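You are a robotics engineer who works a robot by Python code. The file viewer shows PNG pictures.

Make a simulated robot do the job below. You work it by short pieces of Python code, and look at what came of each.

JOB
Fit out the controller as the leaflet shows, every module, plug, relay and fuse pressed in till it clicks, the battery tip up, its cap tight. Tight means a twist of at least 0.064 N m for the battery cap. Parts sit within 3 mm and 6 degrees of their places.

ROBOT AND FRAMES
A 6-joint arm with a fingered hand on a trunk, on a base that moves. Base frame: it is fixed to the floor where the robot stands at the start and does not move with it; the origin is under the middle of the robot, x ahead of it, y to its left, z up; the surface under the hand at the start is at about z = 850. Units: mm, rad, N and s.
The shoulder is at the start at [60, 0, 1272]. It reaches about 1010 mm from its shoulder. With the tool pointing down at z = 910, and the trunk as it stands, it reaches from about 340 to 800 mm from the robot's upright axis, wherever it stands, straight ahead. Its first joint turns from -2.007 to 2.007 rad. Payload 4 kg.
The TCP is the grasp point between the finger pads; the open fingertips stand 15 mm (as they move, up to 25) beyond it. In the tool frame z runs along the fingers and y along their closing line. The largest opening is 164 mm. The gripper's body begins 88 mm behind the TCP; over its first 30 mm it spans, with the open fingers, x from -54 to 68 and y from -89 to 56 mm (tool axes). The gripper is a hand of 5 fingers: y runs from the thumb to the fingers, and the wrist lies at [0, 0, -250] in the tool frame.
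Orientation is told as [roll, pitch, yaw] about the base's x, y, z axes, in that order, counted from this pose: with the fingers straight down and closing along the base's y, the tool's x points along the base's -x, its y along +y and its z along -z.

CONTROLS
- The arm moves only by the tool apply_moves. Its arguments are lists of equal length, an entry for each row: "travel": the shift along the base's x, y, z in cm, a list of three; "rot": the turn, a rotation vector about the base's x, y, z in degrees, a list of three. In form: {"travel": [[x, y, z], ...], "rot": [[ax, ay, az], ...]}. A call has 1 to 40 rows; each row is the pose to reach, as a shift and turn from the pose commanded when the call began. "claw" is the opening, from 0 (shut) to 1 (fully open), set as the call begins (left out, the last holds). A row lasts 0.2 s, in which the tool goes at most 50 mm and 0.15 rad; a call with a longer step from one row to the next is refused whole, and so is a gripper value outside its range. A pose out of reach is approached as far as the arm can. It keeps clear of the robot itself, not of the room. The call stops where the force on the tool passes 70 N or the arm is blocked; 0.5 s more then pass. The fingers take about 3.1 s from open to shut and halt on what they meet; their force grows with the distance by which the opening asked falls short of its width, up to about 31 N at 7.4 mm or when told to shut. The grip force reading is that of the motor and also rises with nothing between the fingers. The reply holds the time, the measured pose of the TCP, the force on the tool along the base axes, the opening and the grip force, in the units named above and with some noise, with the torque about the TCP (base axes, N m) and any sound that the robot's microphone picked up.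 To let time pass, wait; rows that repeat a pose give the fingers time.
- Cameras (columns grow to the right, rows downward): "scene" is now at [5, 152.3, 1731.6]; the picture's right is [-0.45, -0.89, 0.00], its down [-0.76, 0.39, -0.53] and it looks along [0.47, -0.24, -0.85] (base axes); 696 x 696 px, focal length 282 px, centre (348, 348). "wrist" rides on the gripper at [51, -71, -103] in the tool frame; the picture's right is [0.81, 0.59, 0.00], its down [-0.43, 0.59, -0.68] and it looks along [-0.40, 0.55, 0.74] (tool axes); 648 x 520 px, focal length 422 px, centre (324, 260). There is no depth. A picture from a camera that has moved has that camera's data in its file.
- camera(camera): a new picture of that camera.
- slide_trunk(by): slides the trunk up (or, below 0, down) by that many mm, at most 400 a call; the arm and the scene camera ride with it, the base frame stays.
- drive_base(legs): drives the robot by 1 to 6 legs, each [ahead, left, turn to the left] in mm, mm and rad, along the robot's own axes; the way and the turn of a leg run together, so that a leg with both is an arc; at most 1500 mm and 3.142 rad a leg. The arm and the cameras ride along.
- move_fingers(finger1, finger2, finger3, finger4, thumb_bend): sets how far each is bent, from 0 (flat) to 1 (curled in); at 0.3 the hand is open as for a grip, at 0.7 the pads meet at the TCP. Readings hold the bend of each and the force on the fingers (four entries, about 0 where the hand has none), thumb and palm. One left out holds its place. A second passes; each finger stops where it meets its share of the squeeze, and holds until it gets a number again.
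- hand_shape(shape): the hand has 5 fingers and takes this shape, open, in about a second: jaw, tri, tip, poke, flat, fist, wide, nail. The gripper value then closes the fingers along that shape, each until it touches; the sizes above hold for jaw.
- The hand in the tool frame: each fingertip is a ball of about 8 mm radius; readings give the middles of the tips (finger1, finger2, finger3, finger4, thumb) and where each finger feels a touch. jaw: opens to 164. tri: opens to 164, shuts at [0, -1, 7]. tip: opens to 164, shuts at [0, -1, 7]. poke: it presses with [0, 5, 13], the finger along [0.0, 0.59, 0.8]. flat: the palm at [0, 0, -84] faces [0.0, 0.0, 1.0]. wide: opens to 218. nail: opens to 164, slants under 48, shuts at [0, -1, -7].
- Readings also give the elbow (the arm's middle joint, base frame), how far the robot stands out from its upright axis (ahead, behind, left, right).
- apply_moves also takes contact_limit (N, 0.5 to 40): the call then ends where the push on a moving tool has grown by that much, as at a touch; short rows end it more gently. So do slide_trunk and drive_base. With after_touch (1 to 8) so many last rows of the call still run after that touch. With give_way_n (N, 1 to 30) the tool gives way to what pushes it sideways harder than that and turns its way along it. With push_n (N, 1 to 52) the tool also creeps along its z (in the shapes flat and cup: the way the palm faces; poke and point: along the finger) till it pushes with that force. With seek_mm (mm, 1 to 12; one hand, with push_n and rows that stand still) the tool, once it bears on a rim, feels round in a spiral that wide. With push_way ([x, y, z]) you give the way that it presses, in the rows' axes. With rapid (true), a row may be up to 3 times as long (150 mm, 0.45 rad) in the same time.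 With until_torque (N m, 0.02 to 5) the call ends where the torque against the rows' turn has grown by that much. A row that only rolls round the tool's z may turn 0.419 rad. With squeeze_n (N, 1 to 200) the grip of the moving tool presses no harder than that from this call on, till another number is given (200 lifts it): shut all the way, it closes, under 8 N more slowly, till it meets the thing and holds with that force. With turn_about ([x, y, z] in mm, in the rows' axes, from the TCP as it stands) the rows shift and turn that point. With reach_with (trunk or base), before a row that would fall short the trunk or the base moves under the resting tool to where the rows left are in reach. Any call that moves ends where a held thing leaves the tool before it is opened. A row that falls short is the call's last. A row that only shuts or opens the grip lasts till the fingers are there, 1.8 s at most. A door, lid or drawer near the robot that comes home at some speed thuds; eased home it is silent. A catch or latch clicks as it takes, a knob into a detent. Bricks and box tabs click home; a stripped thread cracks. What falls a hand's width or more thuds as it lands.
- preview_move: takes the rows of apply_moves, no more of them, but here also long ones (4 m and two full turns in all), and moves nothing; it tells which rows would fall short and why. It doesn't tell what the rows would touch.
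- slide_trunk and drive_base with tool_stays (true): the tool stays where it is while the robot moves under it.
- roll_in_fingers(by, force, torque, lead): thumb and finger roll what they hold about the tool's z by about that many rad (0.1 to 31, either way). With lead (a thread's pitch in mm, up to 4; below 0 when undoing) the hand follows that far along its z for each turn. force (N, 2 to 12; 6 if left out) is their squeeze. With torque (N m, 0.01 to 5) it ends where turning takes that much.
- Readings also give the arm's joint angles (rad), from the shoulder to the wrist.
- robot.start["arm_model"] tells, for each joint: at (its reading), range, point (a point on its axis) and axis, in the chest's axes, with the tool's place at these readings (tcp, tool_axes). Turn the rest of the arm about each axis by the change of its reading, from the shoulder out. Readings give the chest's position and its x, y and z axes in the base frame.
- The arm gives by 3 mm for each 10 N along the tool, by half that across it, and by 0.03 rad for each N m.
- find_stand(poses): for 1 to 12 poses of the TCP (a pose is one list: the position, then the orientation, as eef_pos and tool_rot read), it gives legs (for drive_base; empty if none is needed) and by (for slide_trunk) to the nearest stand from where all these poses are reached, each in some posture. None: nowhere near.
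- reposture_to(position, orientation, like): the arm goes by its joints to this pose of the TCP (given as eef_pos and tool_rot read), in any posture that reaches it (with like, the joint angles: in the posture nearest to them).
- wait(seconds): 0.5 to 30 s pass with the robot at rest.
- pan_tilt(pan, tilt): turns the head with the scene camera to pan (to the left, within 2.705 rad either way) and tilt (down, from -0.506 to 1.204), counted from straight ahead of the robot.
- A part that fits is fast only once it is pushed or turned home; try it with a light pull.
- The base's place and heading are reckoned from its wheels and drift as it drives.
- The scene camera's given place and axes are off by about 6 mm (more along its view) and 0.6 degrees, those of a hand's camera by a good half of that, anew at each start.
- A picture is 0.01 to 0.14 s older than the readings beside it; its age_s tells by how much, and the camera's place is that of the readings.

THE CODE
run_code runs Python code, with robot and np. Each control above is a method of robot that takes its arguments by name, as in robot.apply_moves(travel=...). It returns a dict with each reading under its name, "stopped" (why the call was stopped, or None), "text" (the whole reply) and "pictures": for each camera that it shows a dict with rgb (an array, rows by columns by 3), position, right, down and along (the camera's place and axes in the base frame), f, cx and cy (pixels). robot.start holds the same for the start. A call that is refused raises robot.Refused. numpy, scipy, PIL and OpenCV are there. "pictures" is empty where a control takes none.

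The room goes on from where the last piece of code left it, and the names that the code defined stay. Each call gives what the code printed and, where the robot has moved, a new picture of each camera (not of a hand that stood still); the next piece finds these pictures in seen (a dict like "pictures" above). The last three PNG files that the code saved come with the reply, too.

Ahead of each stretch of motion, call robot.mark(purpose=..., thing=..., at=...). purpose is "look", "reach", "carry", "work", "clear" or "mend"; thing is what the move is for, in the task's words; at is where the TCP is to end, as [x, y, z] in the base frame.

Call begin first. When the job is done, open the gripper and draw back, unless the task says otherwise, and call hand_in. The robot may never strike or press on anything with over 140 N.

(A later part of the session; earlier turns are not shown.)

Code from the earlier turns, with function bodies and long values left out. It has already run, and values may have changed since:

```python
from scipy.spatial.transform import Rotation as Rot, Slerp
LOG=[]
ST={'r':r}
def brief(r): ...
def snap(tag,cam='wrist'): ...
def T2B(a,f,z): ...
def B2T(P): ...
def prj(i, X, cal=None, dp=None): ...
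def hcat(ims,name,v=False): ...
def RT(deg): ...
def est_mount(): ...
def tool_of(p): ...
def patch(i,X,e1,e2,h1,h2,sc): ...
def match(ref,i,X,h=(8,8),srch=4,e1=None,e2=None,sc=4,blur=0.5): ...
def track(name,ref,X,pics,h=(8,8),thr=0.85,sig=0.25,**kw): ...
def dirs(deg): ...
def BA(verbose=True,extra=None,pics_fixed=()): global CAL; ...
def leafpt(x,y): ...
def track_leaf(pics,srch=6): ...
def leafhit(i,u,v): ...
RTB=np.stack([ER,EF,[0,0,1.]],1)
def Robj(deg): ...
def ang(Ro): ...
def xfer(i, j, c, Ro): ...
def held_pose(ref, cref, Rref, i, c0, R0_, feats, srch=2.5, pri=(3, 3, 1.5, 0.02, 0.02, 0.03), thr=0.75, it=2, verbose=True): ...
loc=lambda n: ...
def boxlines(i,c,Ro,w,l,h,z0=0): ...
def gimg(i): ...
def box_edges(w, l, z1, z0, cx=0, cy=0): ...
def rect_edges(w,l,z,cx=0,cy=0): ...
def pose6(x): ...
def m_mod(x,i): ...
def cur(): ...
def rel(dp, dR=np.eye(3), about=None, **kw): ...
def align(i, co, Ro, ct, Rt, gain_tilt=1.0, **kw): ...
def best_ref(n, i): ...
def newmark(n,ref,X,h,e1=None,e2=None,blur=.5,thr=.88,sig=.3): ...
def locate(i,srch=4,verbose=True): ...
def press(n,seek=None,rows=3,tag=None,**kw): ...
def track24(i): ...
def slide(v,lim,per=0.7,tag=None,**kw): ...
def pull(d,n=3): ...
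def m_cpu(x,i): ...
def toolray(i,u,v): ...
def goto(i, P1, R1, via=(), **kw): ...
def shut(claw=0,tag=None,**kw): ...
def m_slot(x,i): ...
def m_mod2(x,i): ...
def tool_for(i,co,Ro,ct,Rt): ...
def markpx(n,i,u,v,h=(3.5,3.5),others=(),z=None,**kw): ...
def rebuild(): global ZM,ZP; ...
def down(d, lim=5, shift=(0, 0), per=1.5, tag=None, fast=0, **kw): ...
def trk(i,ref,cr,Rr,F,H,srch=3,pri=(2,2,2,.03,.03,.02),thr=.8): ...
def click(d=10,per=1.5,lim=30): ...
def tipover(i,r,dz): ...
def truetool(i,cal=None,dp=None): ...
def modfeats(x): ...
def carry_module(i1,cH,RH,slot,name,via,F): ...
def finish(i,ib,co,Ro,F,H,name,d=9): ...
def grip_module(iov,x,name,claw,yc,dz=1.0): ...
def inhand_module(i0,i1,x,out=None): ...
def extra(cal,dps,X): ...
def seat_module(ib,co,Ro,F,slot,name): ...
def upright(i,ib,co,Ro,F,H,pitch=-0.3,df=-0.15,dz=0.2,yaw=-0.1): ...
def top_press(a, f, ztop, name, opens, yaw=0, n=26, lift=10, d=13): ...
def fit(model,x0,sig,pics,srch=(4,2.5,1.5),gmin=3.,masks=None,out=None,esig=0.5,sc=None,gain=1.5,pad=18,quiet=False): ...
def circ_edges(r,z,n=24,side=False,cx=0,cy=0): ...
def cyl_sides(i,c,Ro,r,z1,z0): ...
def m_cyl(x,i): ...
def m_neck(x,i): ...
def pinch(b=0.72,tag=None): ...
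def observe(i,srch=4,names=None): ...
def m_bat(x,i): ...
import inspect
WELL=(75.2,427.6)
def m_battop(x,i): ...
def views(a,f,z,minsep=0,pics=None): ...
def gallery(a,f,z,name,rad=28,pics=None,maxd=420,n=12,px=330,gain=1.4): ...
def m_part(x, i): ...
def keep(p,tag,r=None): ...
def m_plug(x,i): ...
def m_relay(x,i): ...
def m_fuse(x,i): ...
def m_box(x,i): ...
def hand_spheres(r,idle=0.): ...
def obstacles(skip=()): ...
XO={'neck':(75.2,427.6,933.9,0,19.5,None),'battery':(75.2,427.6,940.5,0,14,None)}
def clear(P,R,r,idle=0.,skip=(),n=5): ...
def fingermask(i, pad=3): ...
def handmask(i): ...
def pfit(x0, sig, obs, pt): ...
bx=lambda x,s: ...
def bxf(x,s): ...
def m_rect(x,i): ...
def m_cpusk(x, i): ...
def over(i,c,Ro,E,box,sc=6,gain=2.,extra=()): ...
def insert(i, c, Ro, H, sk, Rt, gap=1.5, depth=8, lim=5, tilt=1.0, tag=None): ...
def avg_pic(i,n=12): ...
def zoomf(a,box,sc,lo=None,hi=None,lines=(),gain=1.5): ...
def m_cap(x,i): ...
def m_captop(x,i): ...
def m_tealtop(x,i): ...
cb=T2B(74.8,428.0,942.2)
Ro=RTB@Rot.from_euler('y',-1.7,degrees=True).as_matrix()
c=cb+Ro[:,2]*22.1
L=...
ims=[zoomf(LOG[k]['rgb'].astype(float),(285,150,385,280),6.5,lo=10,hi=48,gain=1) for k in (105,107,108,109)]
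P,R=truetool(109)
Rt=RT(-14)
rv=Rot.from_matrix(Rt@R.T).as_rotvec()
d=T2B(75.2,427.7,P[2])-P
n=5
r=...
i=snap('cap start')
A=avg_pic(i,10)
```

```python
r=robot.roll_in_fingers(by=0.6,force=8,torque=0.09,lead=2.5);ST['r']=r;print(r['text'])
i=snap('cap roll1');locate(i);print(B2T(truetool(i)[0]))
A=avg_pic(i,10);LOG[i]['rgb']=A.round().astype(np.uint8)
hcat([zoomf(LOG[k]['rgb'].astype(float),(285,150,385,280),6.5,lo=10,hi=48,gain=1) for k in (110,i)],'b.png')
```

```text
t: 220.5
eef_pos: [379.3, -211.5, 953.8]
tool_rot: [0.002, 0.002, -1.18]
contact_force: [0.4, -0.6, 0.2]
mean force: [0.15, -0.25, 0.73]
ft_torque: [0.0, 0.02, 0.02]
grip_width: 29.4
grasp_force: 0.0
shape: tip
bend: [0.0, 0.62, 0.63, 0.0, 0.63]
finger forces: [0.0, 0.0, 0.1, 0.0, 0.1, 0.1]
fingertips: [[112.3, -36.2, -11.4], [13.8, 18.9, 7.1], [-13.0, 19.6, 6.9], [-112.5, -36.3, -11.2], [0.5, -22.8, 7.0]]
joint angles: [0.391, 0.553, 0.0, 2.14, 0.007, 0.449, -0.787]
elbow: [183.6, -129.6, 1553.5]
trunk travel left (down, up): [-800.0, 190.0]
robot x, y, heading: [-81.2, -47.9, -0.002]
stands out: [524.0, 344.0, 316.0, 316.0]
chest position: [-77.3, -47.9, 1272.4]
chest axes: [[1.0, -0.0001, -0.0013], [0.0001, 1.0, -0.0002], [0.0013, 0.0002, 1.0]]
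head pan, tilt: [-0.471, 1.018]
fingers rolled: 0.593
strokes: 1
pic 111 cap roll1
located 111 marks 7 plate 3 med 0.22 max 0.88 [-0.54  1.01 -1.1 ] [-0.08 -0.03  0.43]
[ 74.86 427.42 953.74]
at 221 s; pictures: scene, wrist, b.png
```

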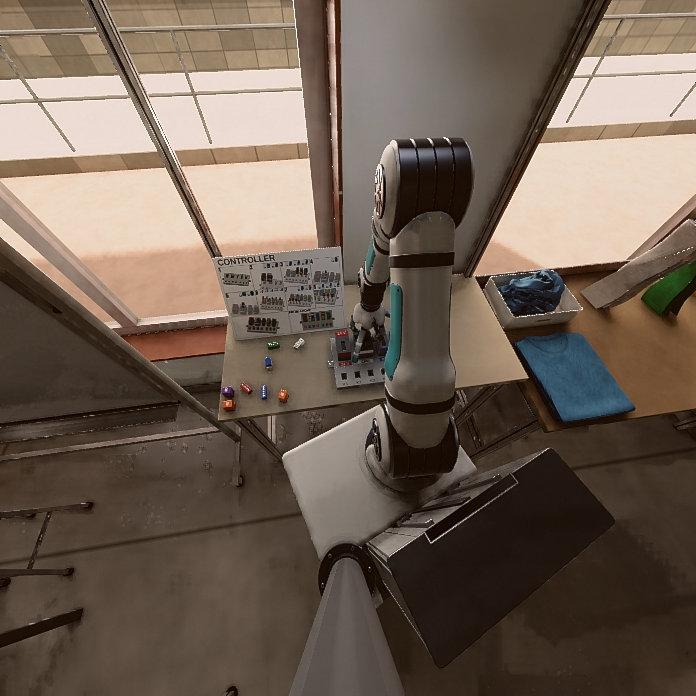

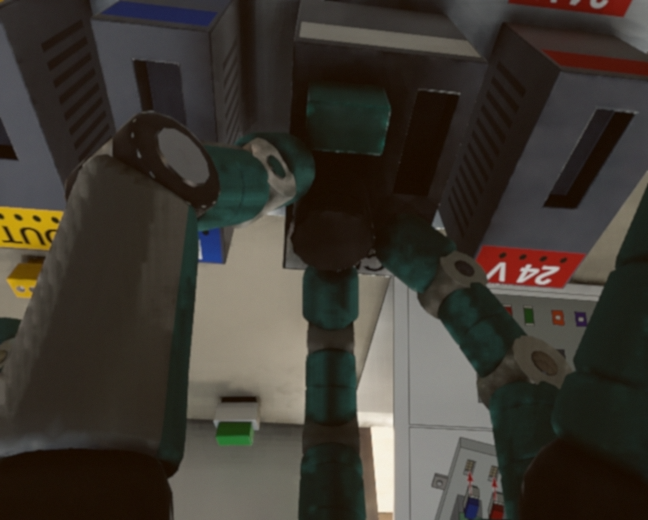

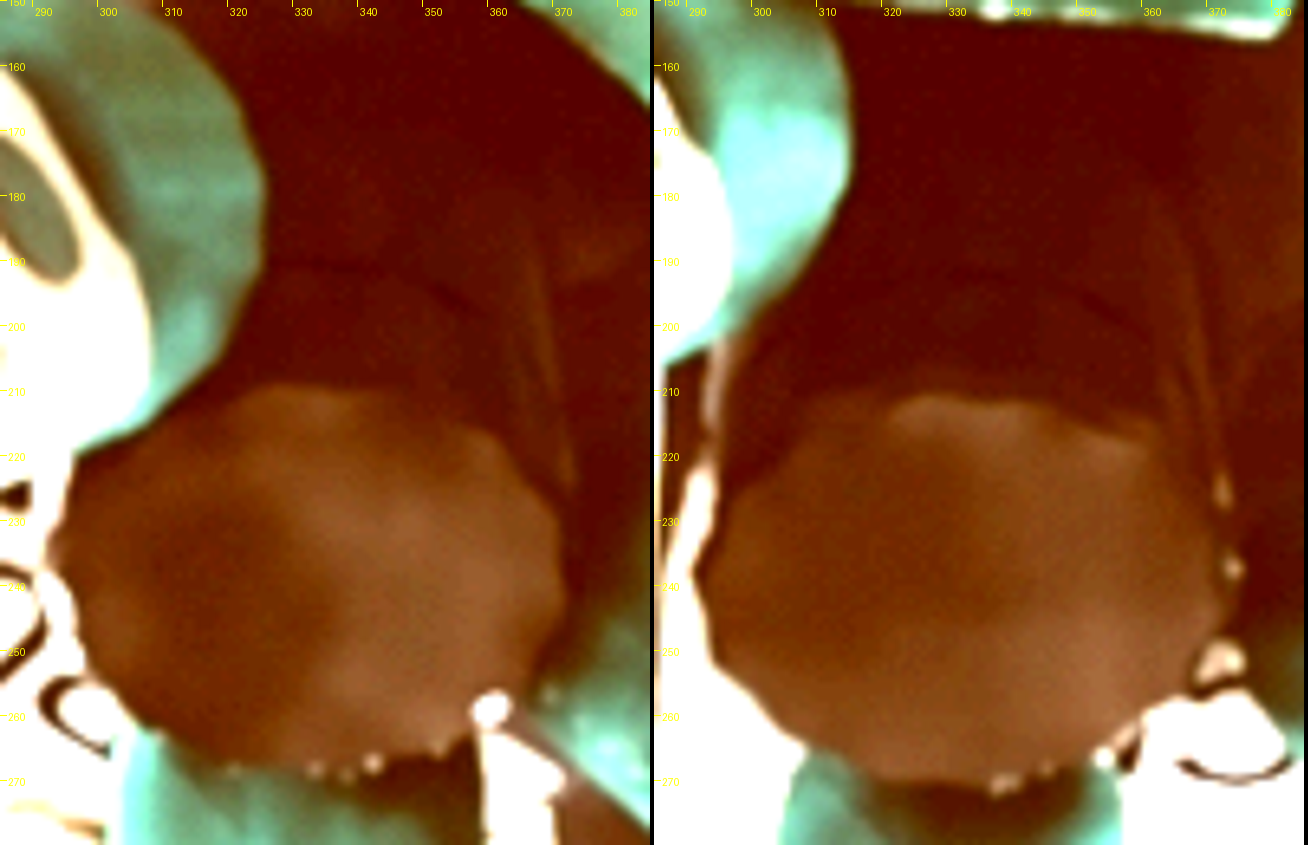

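```python
def capz(k,out=None):
    Pq=B2T(truetool(k)[0]);return fit(m_captop,[75.1,427.7,Pq[2]-.5,0,0,0,12.45],[.05,.05,2,.01,.01,.01,.1],[k],srch=(4,2.5,1.5),gmin=1.5,out=out,gain=2.4,sc=5,quiet=True)[2]
print([capz(k) for k in (109,110,111)])
XO['teal']=(74.8,396.0,943.4,0,21.5,12.8)
for z in (954,951):
  for r_ in (18.5,23):
    print(z,r_,[(d,[c_[0] for c_ in clear(T2B(75.2,427.6,z),RT(d),r_,1,skip=('neck','battery'),n=9) if c_[1]=='teal'][0]) for d in (25,20,15,10,-45,-50,-55,-60)])
```

```text
[np.float64(955.28722835025), np.float64(954.9261953138094), np.float64(954.5243002097476)]
954 18.5 [(25, 0.4), (20, 1.2), (15, 2.2), (10, 3.5), (-45, 5.0), (-50, 3.7), (-55, 2.6), (-60, 1.8)]
954 23 [(25, -2.4), (20, -1.3), (15, 0.2), (10, 2.0), (-45, 3.5), (-50, 1.8), (-55, 0.3), (-60, -0.9)]
951 18.5 [(25, -1.7), (20, -0.7), (15, 0.6), (10, 2.3), (-45, 3.6), (-50, 2.2), (-55, 0.9), (-60, -0.1)]
951 23 [(25, -4.4), (20, -2.8), (15, -0.9), (10, 1.2), (-45, 2.5), (-50, 0.6), (-55, -1.2), (-60, -2.6)]
at 221 s; pictures: none, as the robot has not moved
```

```python
print([(d,[c_[0] for c_ in clear(T2B(75.2,427.6,957),RT(d),19,1,skip=('neck','battery'),n=9) if c_[1]=='teal'][0]) for d in (-60,-75,-90,-105,-120,-185,-190,-195)])
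P,R=truetool(111)
rel(T2B(75.1,427.6,P[2]+3.6)-P)
def turn(deg,per=0.08,tq=0.06,pitch=2.5,sq=7,tag='cap turn',**kw):
    n=int(np.ceil(abs(np.radians(deg))/per))
    tr=[[0,0,0]]+[[0,0,-pitch*deg/360*(k+1)/n/10] for k in range(n)];ro=[[0,0,0]]+[[0,0,-deg*(k+1)/n] for k in range(n)]
    r=robot.apply_moves(travel=tr,rot=ro,claw=0,squeeze_n=sq,until_torque=tq,**kw);ST['r']=r;brief(r)
    i=snap(tag);locate(i);P,R=truetool(i);print(B2T(P),'RT',np.degrees(Rot.from_matrix(R@RT(0).T).as_rotvec()[2]))
    LOG[i]['rgb']=avg_pic(i,6).round().astype(np.uint8);print('cap top',capz(i,'a.png'));return i
i=turn(140,per=0.1)
```

```text
[(-60, 3.6), (-75, 2.3), (-90, 1.9), (-105, 2.3), (-120, 3.6), (-185, 6.3), (-190, 5.0), (-195, 3.8)]
t: 221.1 | eef_pos: [378.4, -213.5, 956.5] | tool_rot: [0.002, 0.002, -1.18] | contact_force: [0.2, -0.1, 0.3] | ft_torque: [0.01, 0.0, -0.01] | grip_width: 29.4 | grasp_force: 0.1 | bend: [0.0, 0.62, 0.63, 0.0, 0.63] | finger forces: [0.0, 0.1, 0.0, 0.0, 0.1, 0.0] | fingertips: [[112.2, -36.5, -10.7], [13.8, 18.9, 7.1], [-13.0, 19.6, 6.9], [-112.5, -36.3, -11.2], [0.5, -22.8, 7.0]] | joints allow a turn about the tool's z of: [3.665, -2.094]
t: 226.9 | eef_pos: [378.2, -210.1, 954.7] | tool_rot: [0.006, -0.006, 2.655] | contact_force: [-1.5, 0.8, -1.2] | ft_torque: [0.0, 0.02, 0.03] | grip_width: 19.4 | grasp_force: 6.8 | bend: [0.27, 0.65, 0.65, 0.25, 0.65] | finger forces: [0.0, 4.4, 4.9, 0.0, 7.6, 0.0] | fingertips: [[89.4, -29.4, 5.4], [10.4, 15.5, 7.2], [-10.5, 15.1, 7.0], [-91.1, -29.3, 4.2], [-0.6, -18.0, 7.1]] | touch: [-, [5.6, 11.2, 7.3], [-7.8, 10.0, 6.6], -, [0.9, -12.6, 7.2]] | joints allow a turn about the tool's z of: [1.222, -4.538]
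pic 112 cap turn
located 112 marks 9 plate 9 med 0.40 max 1.31 [-1.02 -0.91  0.67] [-0.65  0.48  0.05]
[ 75.37 428.6  956.45] RT 171.51044549841527
cap top 955.2196348031335
at 227 s; pictures: scene, wrist, a.png
```

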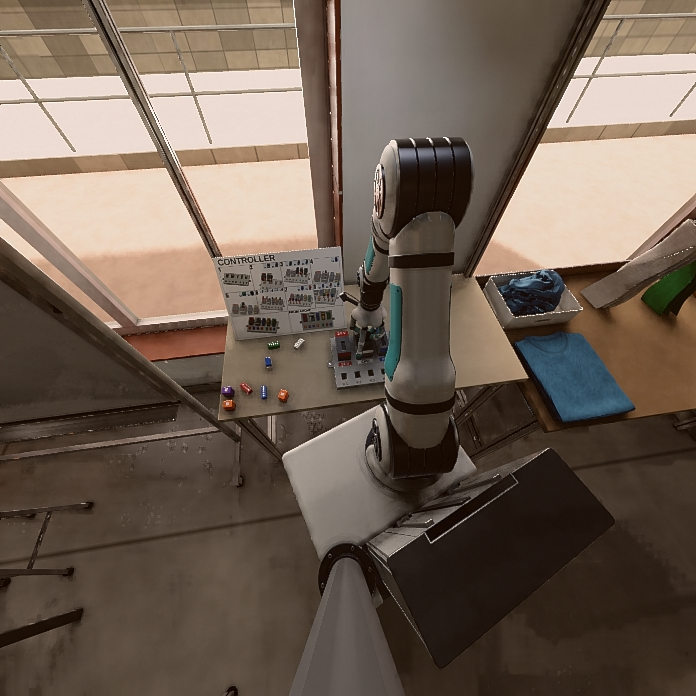

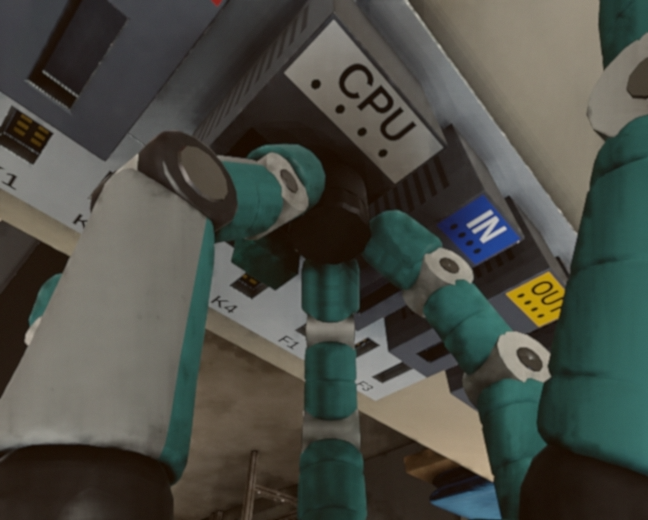

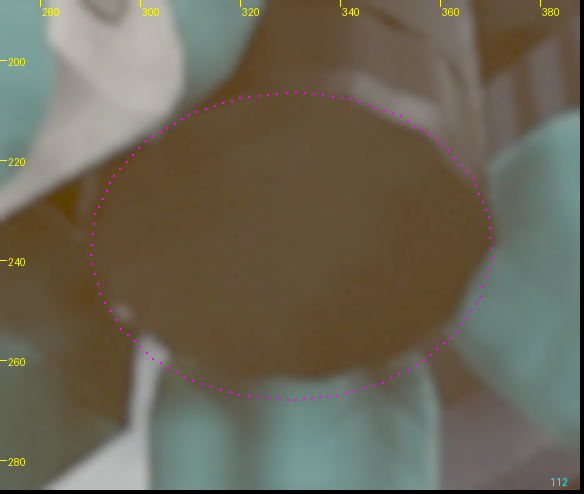

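```python
A=LOG[112]['rgb'].astype(float)
L=[[prj(112,T2B(WELL[0]+r*np.cos(t),WELL[1]+r*np.sin(t),z)) for t in np.linspace(0,2*np.pi,40)] for r,z in ((12.5,931),(12.5,927.2),(12.45,953.1))]
hcat([zoomf(A,(280,135,390,280),6,lo=10,hi=60,gain=1),zoomf(A,(280,135,390,280),6,lo=10,hi=60,gain=1,lines=L)],'b.png')
```

```text
at 227 s; pictures: b.png
```

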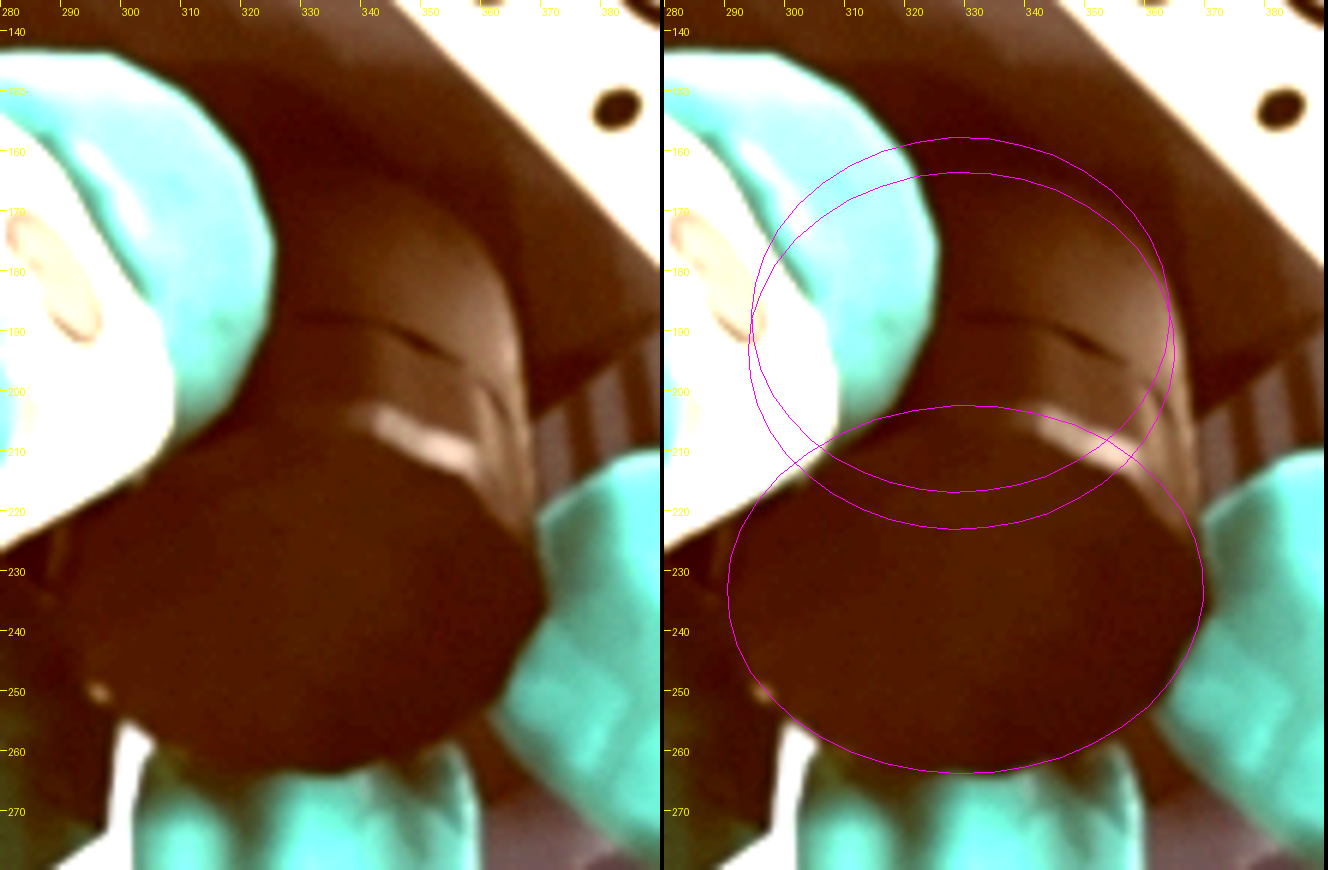

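```python
src=inspect.getsource(hand_spheres).replace('(-90,33,5.3)','(-90,33,6.6)').replace('(54,30,7.2),(126,30,7.2)','(54,30,6.9),(126,30,6.9)');exec(src)
def back(i,deg,z,lift=0,claw=0.18,xy=(75.2,427.6)):
    P,R=truetool(i);d=T2B(xy[0],xy[1],z)-P;n=int(np.ceil(np.radians(deg)/0.33))
    tr=[[0,0,0]];ro=[[0,0,0]]
    if lift: tr.append((np.array([d[0],d[1],lift])/10).tolist());ro.append([0,0,3])
    for k in range(n):
        tr.append((np.array([d[0],d[1],lift if lift else d[2]])/10).tolist());ro.append([0,0,deg*(k+1)/n])
    if lift: tr.append((d/10).tolist());ro.append([0,0,deg])
    r=robot.apply_moves(travel=tr,rot=ro,claw=claw);ST['r']=r;brief(r)
    j=snap('cap back');locate(j);P,R=truetool(j);print(B2T(P),'RT',np.degrees(Rot.from_matrix(R@RT(0).T).as_rotvec()[2]));return j
i=back(112,202,957.6,lift=5)
```

```text
t: 231.0 | eef_pos: [377.7, -211.4, 957.7] | tool_rot: [0.0, 0.001, -0.099] | contact_force: [-0.1, 0.5, 0.4] | ft_torque: [-0.03, -0.03, -0.01] | grip_width: 31.0 | grasp_force: 0.0 | bend: [0.0, 0.63, 0.63, 0.0, 0.62] | finger forces: [0.1, 0.0, 0.0, 0.0, 0.0, 0.1] | fingertips: [[113.2, -37.2, -11.6], [13.1, 19.7, 5.2], [-13.9, 17.7, 6.1], [-110.8, -35.8, -8.6], [-0.1, -22.9, 5.5]] | joints allow a turn about the tool's z of: [4.887, -1.047]
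pic 113 cap back
located 113 marks 30 plate 16 med 0.16 max 3.14 [0.22 0.09 0.15] [-0.96  1.33  0.  ]
[ 75.73 426.73 957.11] RT 13.663700927174473
at 231 s; pictures: scene, wrist
```

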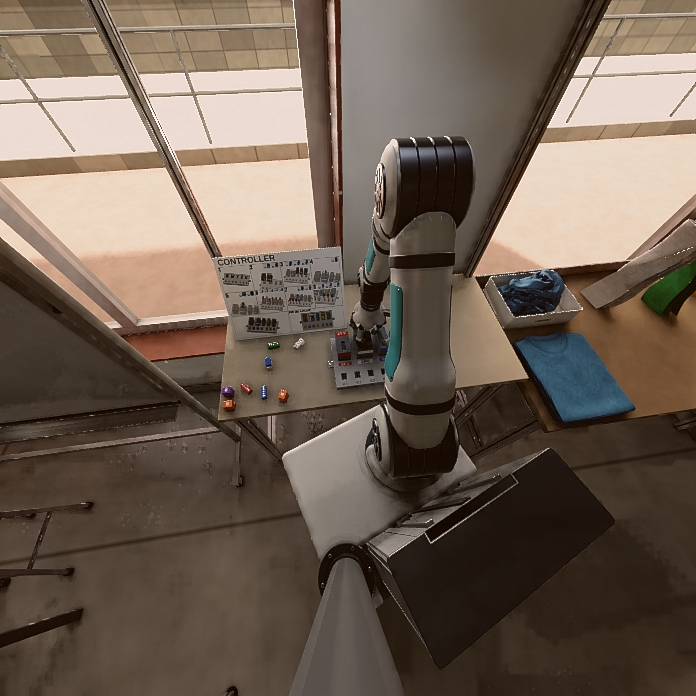

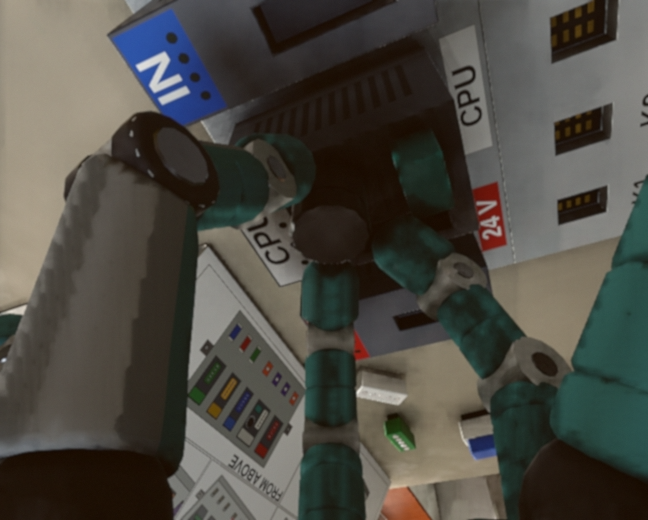

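```python
print(capz(113))
i=turn(202,per=0.09,pitch=2.5)
```

```text
954.1911007871358
Traceback (most recent call last):
  File "code124", line 2, in <module>
    i=turn(202,per=0.09,pitch=2.5)
  File "code121", line 7, in turn
    r=robot.apply_moves(travel=tr,rot=ro,claw=0,squeeze_n=sq,until_torque=tq,**kw);ST['r']=r;brief(r)
Refused: travel must be a list of 1 to 40 entries
at 231 s; pictures: none, as the robot has not moved
```

```python
i=turn(202,per=0.095,pitch=2.5)
```

```text
t: 239.9 | eef_pos: [378.5, -212.3, 956.1] | tool_rot: [0.002, -0.007, 2.663] | contact_force: [1.8, 0.0, 1.0] | ft_torque: [0.01, -0.03, 0.02] | grip_width: 21.0 | grasp_force: 4.4 | bend: [0.27, 0.65, 0.65, 0.27, 0.65] | finger forces: [0.0, 3.9, 3.7, 0.1, 6.3, 0.0] | fingertips: [[89.2, -28.9, 5.4], [10.8, 14.8, 6.7], [-11.3, 15.4, 6.8], [-88.9, -28.8, 5.4], [-0.3, -18.9, 6.8]] | touch: [-, [7.2, 9.6, 7.5], [-6.6, 10.5, 7.1], -, [-0.3, -13.0, 7.5]] | joints allow a turn about the tool's z of: [1.222, -4.538]
pic 114 cap turn
located 114 marks 8 plate 8 med 0.32 max 0.67 [ 0.05  0.22 -0.3 ] [ 2.12 -0.02 -0.04]
[ 75.33 428.14 956.55] RT 171.77178773548812
cap top 954.5165399874642
at 240 s; pictures: scene, wrist, a.png
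```

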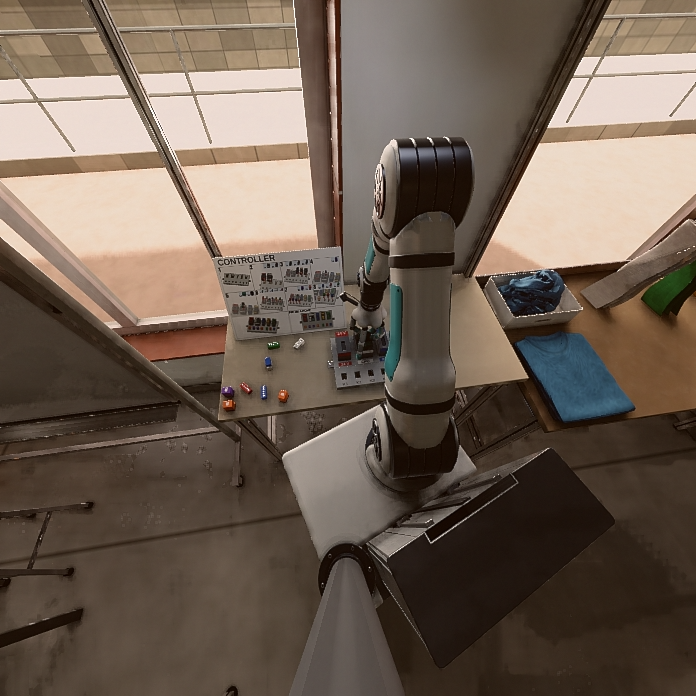

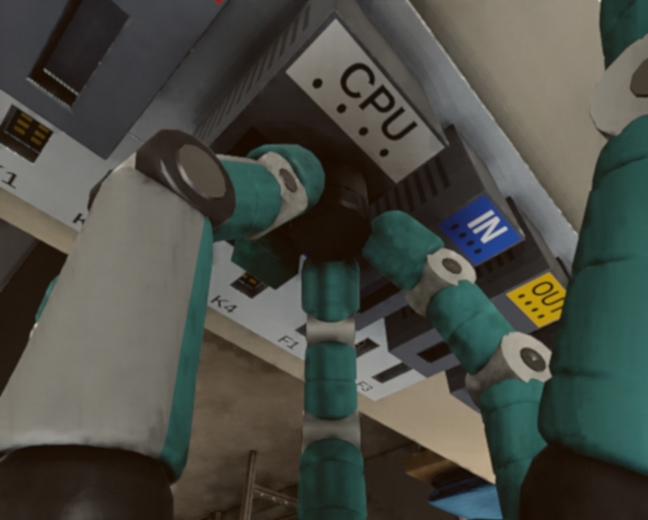

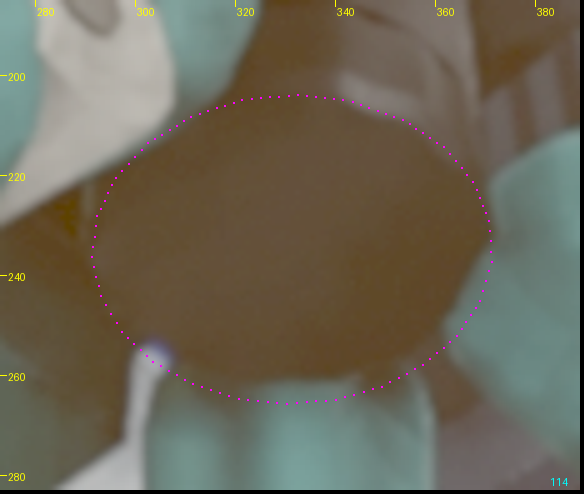

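```python
i=114;z=954.8
for k in range(3):
    P,R=truetool(i);now=np.degrees(Rot.from_matrix(R@RT(-180).T).as_rotvec()[2])-180
    i=back(i,-130-now,z,claw=0.178)
    i=turn(61,per=0.08,pitch=2.2,sq=8);z-=.37
    if ST['r']['stopped'] or 'heard' in ST['r']['text']: break
hcat([zoomf(LOG[k]['rgb'].astype(float),(280,135,390,280),6,lo=10,hi=60,gain=1) for k in (114,i)],'b.png')
```

```text
t: 242.2 | eef_pos: [377.3, -211.1, 953.7] | tool_rot: [0.004, -0.001, -2.601] | contact_force: [0.1, -0.5, 0.2] | ft_torque: [-0.01, -0.03, -0.01] | grip_width: 27.9 | grasp_force: 0.0 | bend: [0.0, 0.63, 0.63, 0.0, 0.63] | finger forces: [0.0, 0.0, 0.0, 0.1, 0.1, 0.0] | fingertips: [[112.7, -37.0, -11.2], [12.8, 18.4, 7.1], [-13.3, 18.5, 7.1], [-112.5, -36.1, -9.6], [-0.3, -21.2, 7.0]] | joints allow a turn about the tool's z of: [2.269, -3.665]
pic 115 cap back
located 115 marks 6 plate 6 med 0.45 max 2.21 [-0.29 -0.78 -0.68] [ 1.37 -0.46 -0.4 ]
[ 74.73 426.98 953.9 ] RT -129.76125037522206
t: 246.2 | eef_pos: [377.9, -211.5, 953.7] | tool_rot: [0.005, -0.007, 2.609] | contact_force: [1.1, 0.9, -0.2] | ft_torque: [0.05, -0.01, -0.01] | grip_width: 20.9 | grasp_force: 7.6 | bend: [0.27, 0.65, 0.65, 0.25, 0.65] | finger forces: [0.1, 4.3, 3.9, 0.0, 8.0, 0.1] | fingertips: [[88.6, -29.2, 4.2], [11.8, 15.5, 6.5], [-10.0, 13.5, 7.4], [-91.4, -28.3, 4.1], [0.1, -17.5, 7.0]] | touch: [-, [9.2, 9.5, 6.8], [-7.3, 10.4, 7.7], -, [0.8, -13.6, 6.8]] | joints allow a turn about the tool's z of: [1.222, -4.712]
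pic 116 cap turn
located 116 marks 7 plate 7 med 0.40 max 1.41 [-0.24 -0.52  0.03] [ 1.78  0.7  -0.54]
[ 74.91 427.22 953.51] RT 168.8311100665472
cap top 954.0715107384867
t: 248.6 | eef_pos: [377.5, -210.7, 954.2] | tool_rot: [-0.002, -0.005, -2.602] | contact_force: [-0.4, -0.1, 0.7] | ft_torque: [0.0, 0.0, -0.04] | grip_width: 27.7 | grasp_force: 0.1 | bend: [0.0, 0.63, 0.63, 0.0, 0.63] | finger forces: [0.1, 0.1, 0.1, 0.0, 0.0, 0.0] | fingertips: [[112.4, -37.3, -11.3], [13.4, 18.1, 7.3], [-13.2, 18.8, 7.1], [-113.1, -35.9, -11.1], [0.1, -22.8, 6.9]] | joints allow a turn about the tool's z of: [2.269, -3.665]
pic 117 cap back
located 117 marks 7 plate 7 med 0.24 max 6.69 [-0.2  -0.4   0.12] [ 0.39 -0.43 -0.48]
[ 74.65 427.07 954.79] RT -129.81257306591453
t: 252.2 | eef_pos: [378.2, -212.3, 952.2] | tool_rot: [0.002, -0.005, 2.618] | contact_force: [-0.3, 2.0, -0.1] | ft_torque: [-0.01, -0.01, 0.03] | grip_width: 21.7 | grasp_force: 8.1 | bend: [0.27, 0.65, 0.65, 0.27, 0.65] | finger forces: [0.0, 3.7, 4.9, 0.0, 8.1, 0.1] | fingertips: [[88.9, -29.1, 5.1], [10.6, 14.7, 5.6], [-10.7, 14.6, 6.7], [-89.4, -29.2, 5.1], [0.4, -19.7, 6.8]] | touch: [-, [7.4, 10.5, 6.9], [-7.7, 10.0, 6.9], -, [0.2, -12.9, 6.5]] | joints allow a turn about the tool's z of: [1.222, -4.712]
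pic 118 cap turn
located 118 marks 9 plate 9 med 0.56 max 1.41 [ 0.08 -0.41  0.92] [ 0.72 -0.79  1.65]
[ 75.29 427.89 953.84] RT 169.29575910664562
cap top 953.2128922450233
t: 254.5 | eef_pos: [377.5, -212.5, 954.1] | tool_rot: [0.002, -0.008, -2.606] | contact_force: [0.9, 0.4, -0.5] | ft_torque: [-0.03, 0.05, -0.02] | grip_width: 27.3 | grasp_force: 0.1 | bend: [0.0, 0.63, 0.63, 0.0, 0.63] | finger forces: [0.0, 0.0, 0.0, 0.0, 0.0, 0.0] | fingertips: [[111.6, -36.2, -10.0], [12.6, 18.0, 7.5], [-14.0, 18.0, 7.4], [-112.9, -37.1, -10.7], [0.2, -20.8, 6.9]] | joints allow a turn about the tool's z of: [2.269, -3.665]
pic 119 cap back
located 119 marks 8 plate 8 med 0.43 max 10.47 [ 0.11 -1.39 -1.24] [ 1.34  0.25 -2.94]
[ 75.07 426.79 954.49] RT -130.11978472700605
t: 258.4 | eef_pos: [377.6, -212.1, 954.2] | tool_rot: [0.005, -0.007, 2.614] | contact_force: [-1.3, 2.5, 0.0] | ft_torque: [0.03, 0.02, 0.04] | grip_width: 20.8 | grasp_force: 8.1 | bend: [0.26, 0.65, 0.65, 0.27, 0.65] | finger forces: [0.0, 4.0, 4.6, 0.0, 8.7, 0.1] | fingertips: [[91.7, -29.3, 4.5], [12.2, 14.5, 6.0], [-9.5, 14.9, 6.4], [-89.1, -29.3, 5.1], [-0.4, -18.4, 6.5]] | touch: [-, [8.9, 10.4, 6.0], [-7.3, 9.8, 6.6], -, [0.4, -13.1, 7.1]] | joints allow a turn about the tool's z of: [1.222, -4.712]
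pic 120 cap turn
located 120 marks 9 plate 9 med 0.66 max 1.75 [-0.48 -0.63  0.68] [0.69 0.34 0.15]
[ 74.87 427.44 954.09] RT 169.0480916169409
cap top 953.4254915200702
at 258 s; pictures: scene, wrist, a.png, b.png
```

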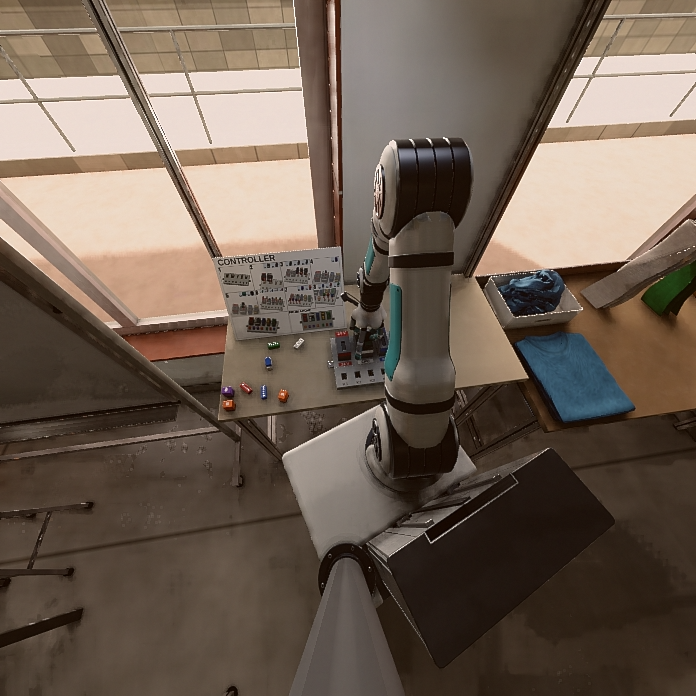

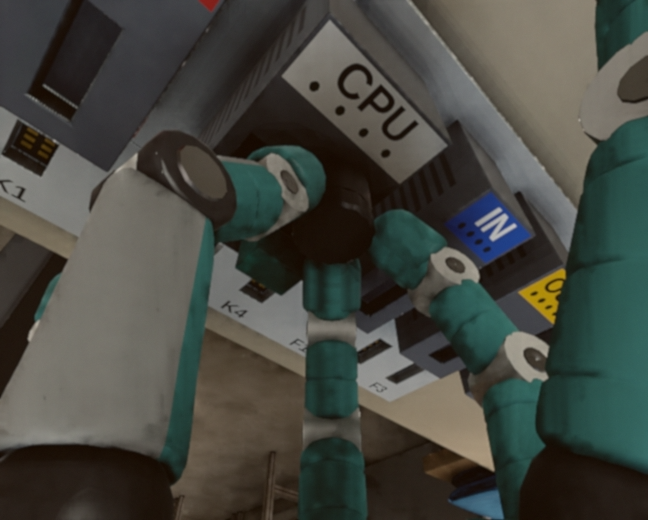

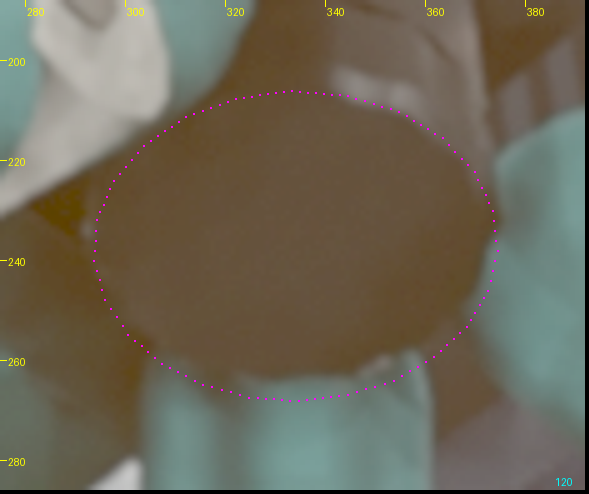

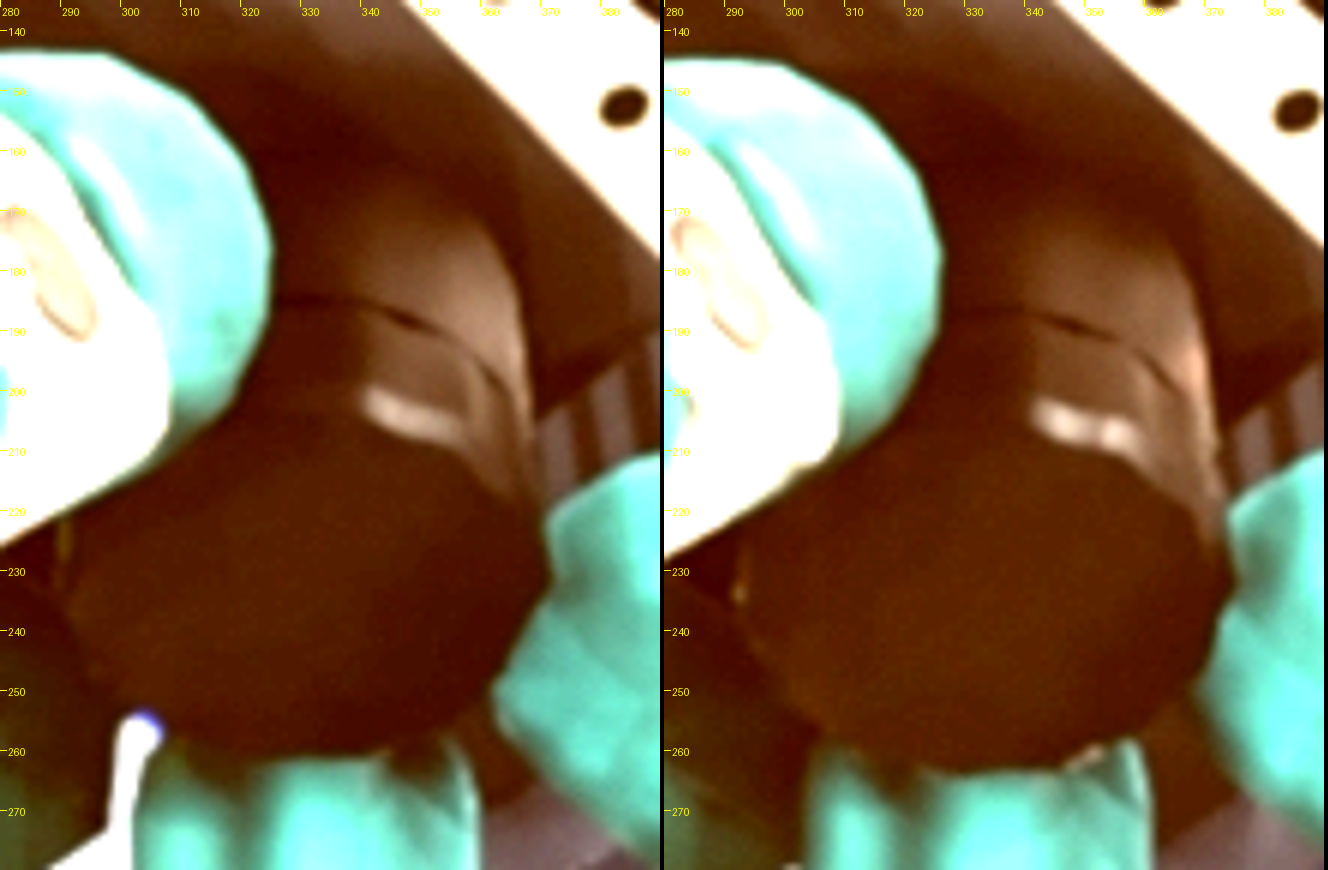

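```python
z=954.0
for k in range(3):
    P,R=truetool(i);now=np.degrees(Rot.from_matrix(R@RT(-180).T).as_rotvec()[2])-180
    i=back(i,-130-now,z,claw=0.178,xy=(75.3,428.0))
    i=turn(61,per=0.07,pitch=2.2,sq=8);z-=.37
    if ST['r']['stopped'] or 'heard' in ST['r']['text'] or 'stopped' in ST['r']['text']: break
print(ST['r']['text'][-300:])
hcat([zoomf(LOG[k]['rgb'].astype(float),(280,135,390,280),6,lo=10,hi=60,gain=1) for k in (120,i)],'b.png')
```

```text
t: 260.7 | eef_pos: [378.1, -212.2, 952.1] | tool_rot: [0.001, -0.002, -2.608] | contact_force: [0.4, -0.4, -0.9] | ft_torque: [-0.01, 0.02, 0.0] | grip_width: 28.3 | grasp_force: 0.0 | bend: [0.08, 0.63, 0.63, 0.0, 0.64] | finger forces: [0.1, 0.1, 0.0, 0.0, 0.0, 0.1] | fingertips: [[109.1, -34.4, -7.1], [13.6, 18.4, 6.9], [-13.4, 19.0, 6.3], [-113.5, -35.7, -11.1], [0.3, -22.4, 7.7]] | joints allow a turn about the tool's z of: [2.269, -3.665]
pic 121 cap back
located 121 marks 5 plate 5 med 0.58 max 1.28 [-0.22 -0.75  0.5 ] [ 0.74 -0.18 -1.92]
[ 75.67 427.41 953.32] RT -130.18167378476386
t: 265.1 | eef_pos: [378.6, -211.3, 952.8] | tool_rot: [0.003, -0.006, 2.61] | contact_force: [0.7, 3.0, 0.7] | ft_torque: [0.02, -0.01, 0.0] | grip_width: 21.6 | grasp_force: 7.5 | bend: [0.26, 0.65, 0.65, 0.27, 0.65] | finger forces: [0.0, 4.2, 3.5, 0.0, 8.7, 0.0] | fingertips: [[90.0, -29.2, 4.8], [11.7, 15.5, 6.9], [-12.0, 14.8, 5.5], [-89.4, -29.0, 4.5], [0.4, -17.6, 6.7]] | touch: [-, [8.5, 10.0, 6.7], [-7.4, 10.2, 5.3], -, [0.8, -12.8, 7.1]] | joints allow a turn about the tool's z of: [1.222, -4.712]
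pic 122 cap turn
located 122 marks 7 plate 7 med 0.39 max 5.30 [-0.36 -0.7   0.39] [1.26 0.99 1.56]
[ 74.85 427.52 953.32] RT 168.82870887056757
cap top 953.1247104804627
t: 267.5 | eef_pos: [378.4, -213.0, 954.4] | tool_rot: [0.005, -0.003, -2.603] | contact_force: [0.3, 0.2, 0.4] | ft_torque: [0.0, 0.02, 0.03] | grip_width: 29.5 | grasp_force: 0.0 | bend: [0.0, 0.63, 0.63, 0.0, 0.63] | finger forces: [0.1, 0.1, 0.0, 0.0, 0.1, 0.0] | fingertips: [[113.3, -35.7, -10.4], [14.5, 17.3, 6.7], [-12.6, 18.5, 7.5], [-112.1, -36.5, -11.3], [0.1, -21.6, 5.3]] | joints allow a turn about the tool's z of: [2.269, -3.665]
pic 123 cap back
located 123 marks 5 plate 5 med 0.35 max 1.05 [-0.62 -0.7  -0.59] [ 1.32  1.01 -0.26]
[ 75.94 427.59 953.72] RT -129.97630028185966
t: 271.9 | eef_pos: [377.2, -212.6, 953.9] | tool_rot: [0.006, -0.007, 2.611] | contact_force: [-1.6, 3.2, -0.4] | ft_torque: [0.01, 0.0, 0.02] | grip_width: 22.2 | grasp_force: 7.9 | bend: [0.27, 0.65, 0.65, 0.23, 0.64] | finger forces: [0.0, 4.0, 3.7, 0.0, 7.3, 0.0] | fingertips: [[89.3, -28.9, 4.7], [11.2, 13.5, 6.8], [-10.9, 14.0, 6.3], [-92.8, -30.2, 4.0], [0.0, -19.2, 5.8]] | touch: [-, [7.3, 10.4, 7.7], [-7.7, 8.3, 5.7], -, [-0.4, -14.5, 5.9]] | joints allow a turn about the tool's z of: [1.222, -4.712]
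pic 124 cap turn
located 124 marks 8 plate 8 med 0.31 max 5.74 [-0.52 -0.2   0.48] [ 1.82  2.45 -0.77]
[ 76.   427.99 953.73] RT 168.86917936221872
cap top 952.9036402127888
t: 274.1 | eef_pos: [379.5, -212.1, 953.0] | tool_rot: [0.003, -0.005, -2.599] | contact_force: [0.8, -1.1, -0.9] | ft_torque: [0.02, 0.04, -0.01] | grip_width: 28.9 | grasp_force: 0.1 | bend: [0.0, 0.63, 0.63, 0.0, 0.63] | finger forces: [0.0, 0.1, 0.0, 0.1, 0.1, 0.0] | fingertips: [[111.8, -35.7, -10.0], [13.1, 18.4, 7.0], [-13.8, 17.8, 6.1], [-112.0, -35.7, -9.7], [0.0, -24.0, 7.2]] | joints allow a turn about the tool's z of: [2.269, -3.665]
pic 125 cap back
located 125 marks 6 plate 6 med 0.47 max 5.35 [ 0.19 -0.09 -1.14] [ 1.56 -0.95 -0.03]
[ 75.29 427.8  953.13] RT -129.6478934166369
t: 276.3 | eef_pos: [377.7, -212.8, 951.6] | tool_rot: [0.004, -0.009, -2.929] | contact_force: [1.3, 0.5, -0.4] | ft_torque: [0.04, -0.01, 0.08] | grip_width: 21.1 | grasp_force: 8.5 | bend: [0.23, 0.65, 0.65, 0.27, 0.64] | finger forces: [0.1, 5.2, 3.9, 0.0, 8.2, 0.0] | fingertips: [[93.0, -30.1, 3.9], [11.3, 13.4, 6.3], [-10.0, 14.6, 5.9], [-89.6, -29.1, 4.9], [-0.5, -19.1, 5.0]] | touch: [-, [7.2, 8.8, 7.0], [-7.1, 10.4, 6.1], -, [0.5, -13.9, 7.0]] | joints allow a turn about the tool's z of: [1.92, -4.014] | stopped in row 7: the torque grew by the amount asked; the commanded pose is now the measured one
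pic 126 cap turn
located 126 marks 11 plate 11 med 0.46 max 3.24 [ 0.24 -0.58  0.48] [-0.47 -0.9  -1.17]
[ 75.05 428.12 953.  ] RT -148.51906975441622
cap top 952.5900308535754
7.9, -0.002]
stands out: [555.0, 344.0, 316.0, 316.0]
chest position: [-77.2, -47.7, 1272.4]
chest axes: [[1.0, 0.0, -0.0014], [0.0, 1.0, -0.0003], [0.0014, 0.0003, 1.0]]
head pan, tilt: [-0.471, 1.018]
stopped in row 7: the torque grew by the amount asked; the commanded pose is now the measured one
at 276 s; pictures: scene, wrist, a.png, b.png
```

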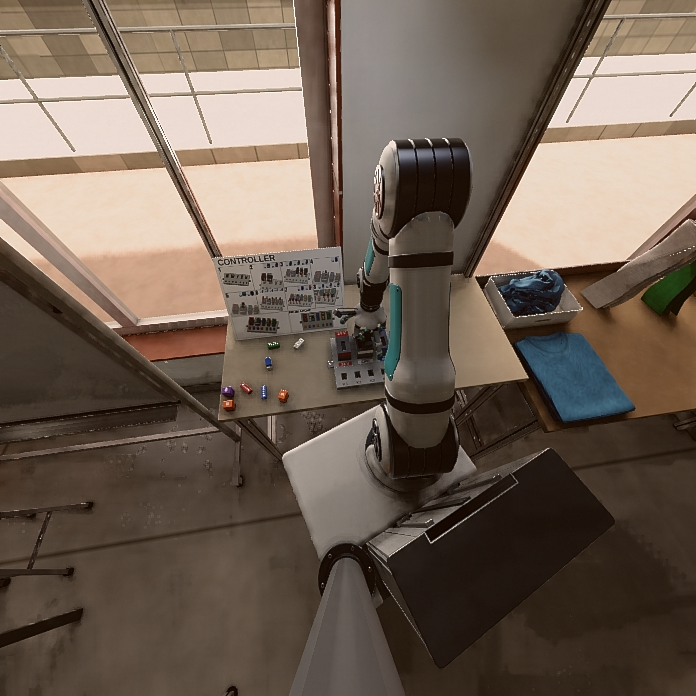

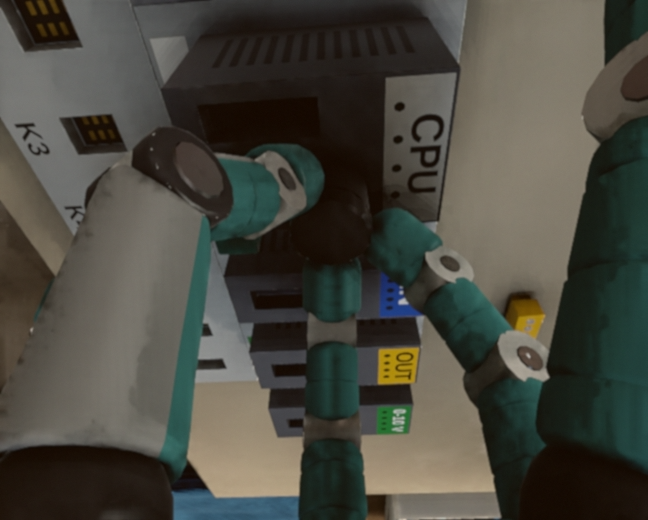

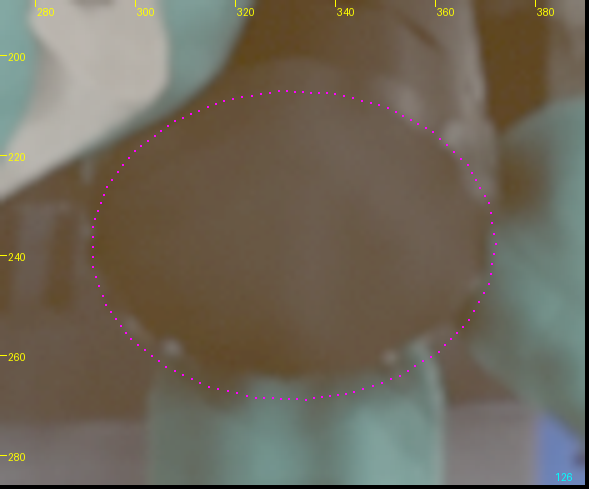

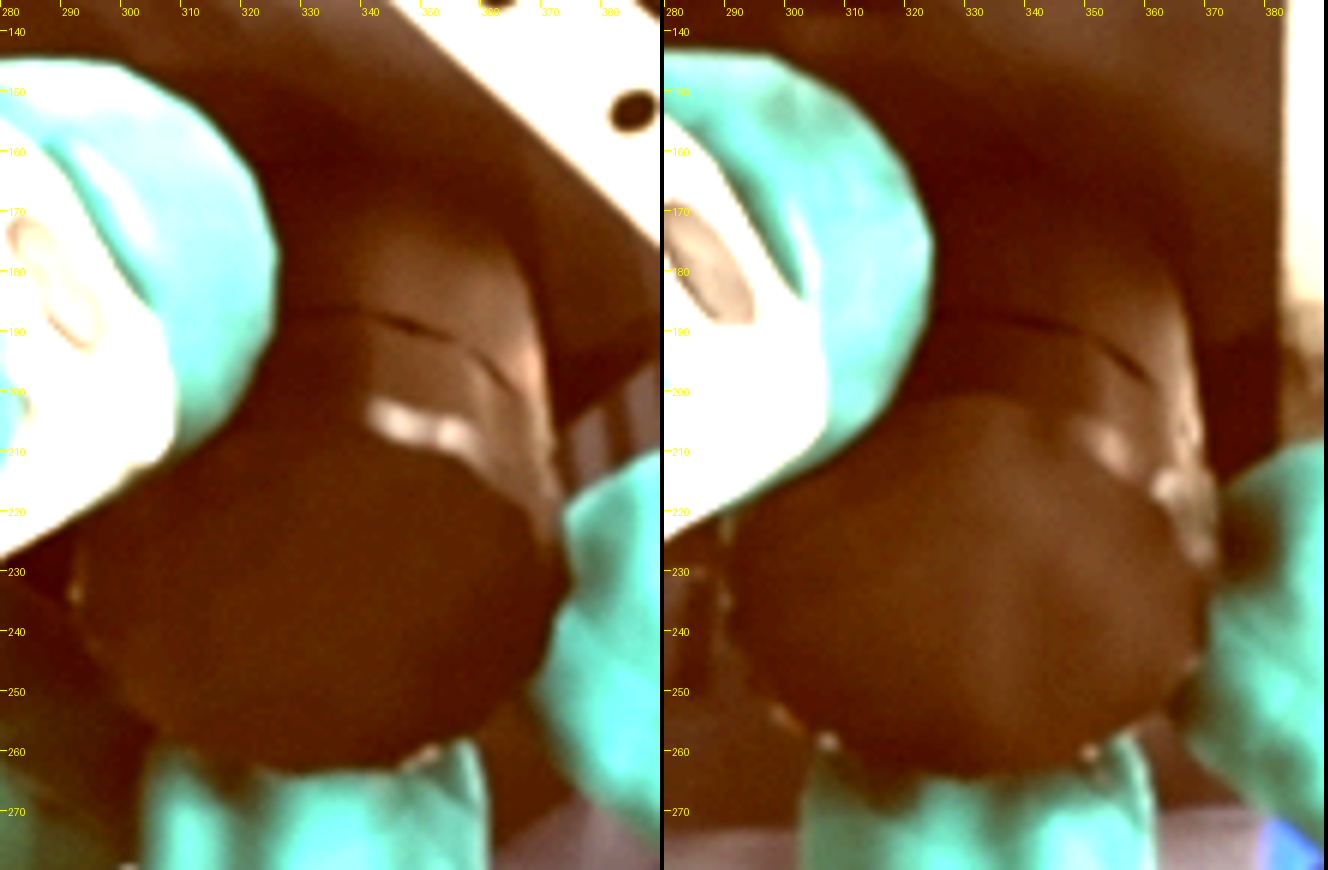

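```python
r=robot.camera(camera='wrist');print(r.keys(),r['text'][:300])
T=[]
for k in range(4):
    r=robot.wait(seconds=0.5);T.append(r['ft_torque']);ST['r']=r
print(np.array(T),np.mean(T,0));brief(r)
```

```text
dict_keys(['stopped', 'text', 'taken', 'pictures']) taken
[[ 0.03 -0.01  0.06]
 [ 0.03  0.02  0.04]
 [ 0.06  0.    0.13]
 [ 0.05 -0.02  0.07]] [ 0.04 -0.    0.08]
t: 278.4 | eef_pos: [377.6, -212.9, 951.6] | tool_rot: [0.003, -0.006, -2.927] | contact_force: [1.0, -0.2, -0.1] | mean force: [1.03, 0.32, 0.1] | ft_torque: [0.05, -0.02, 0.07] | grip_width: 21.3 | grasp_force: 8.4 | bend: [0.26, 0.65, 0.65, 0.27, 0.65] | finger forces: [0.0, 5.4, 4.2, 0.1, 8.3, 0.0] | fingertips: [[89.2, -29.7, 4.9], [11.3, 13.4, 6.3], [-10.0, 14.6, 5.9], [-89.0, -29.4, 5.3], [-0.4, -18.8, 7.0]] | touch: [-, [7.9, 10.2, 7.4], [-6.9, 9.4, 6.6], -, [1.3, -13.9, 6.6]]
at 278 s; pictures: scene, wrist
```

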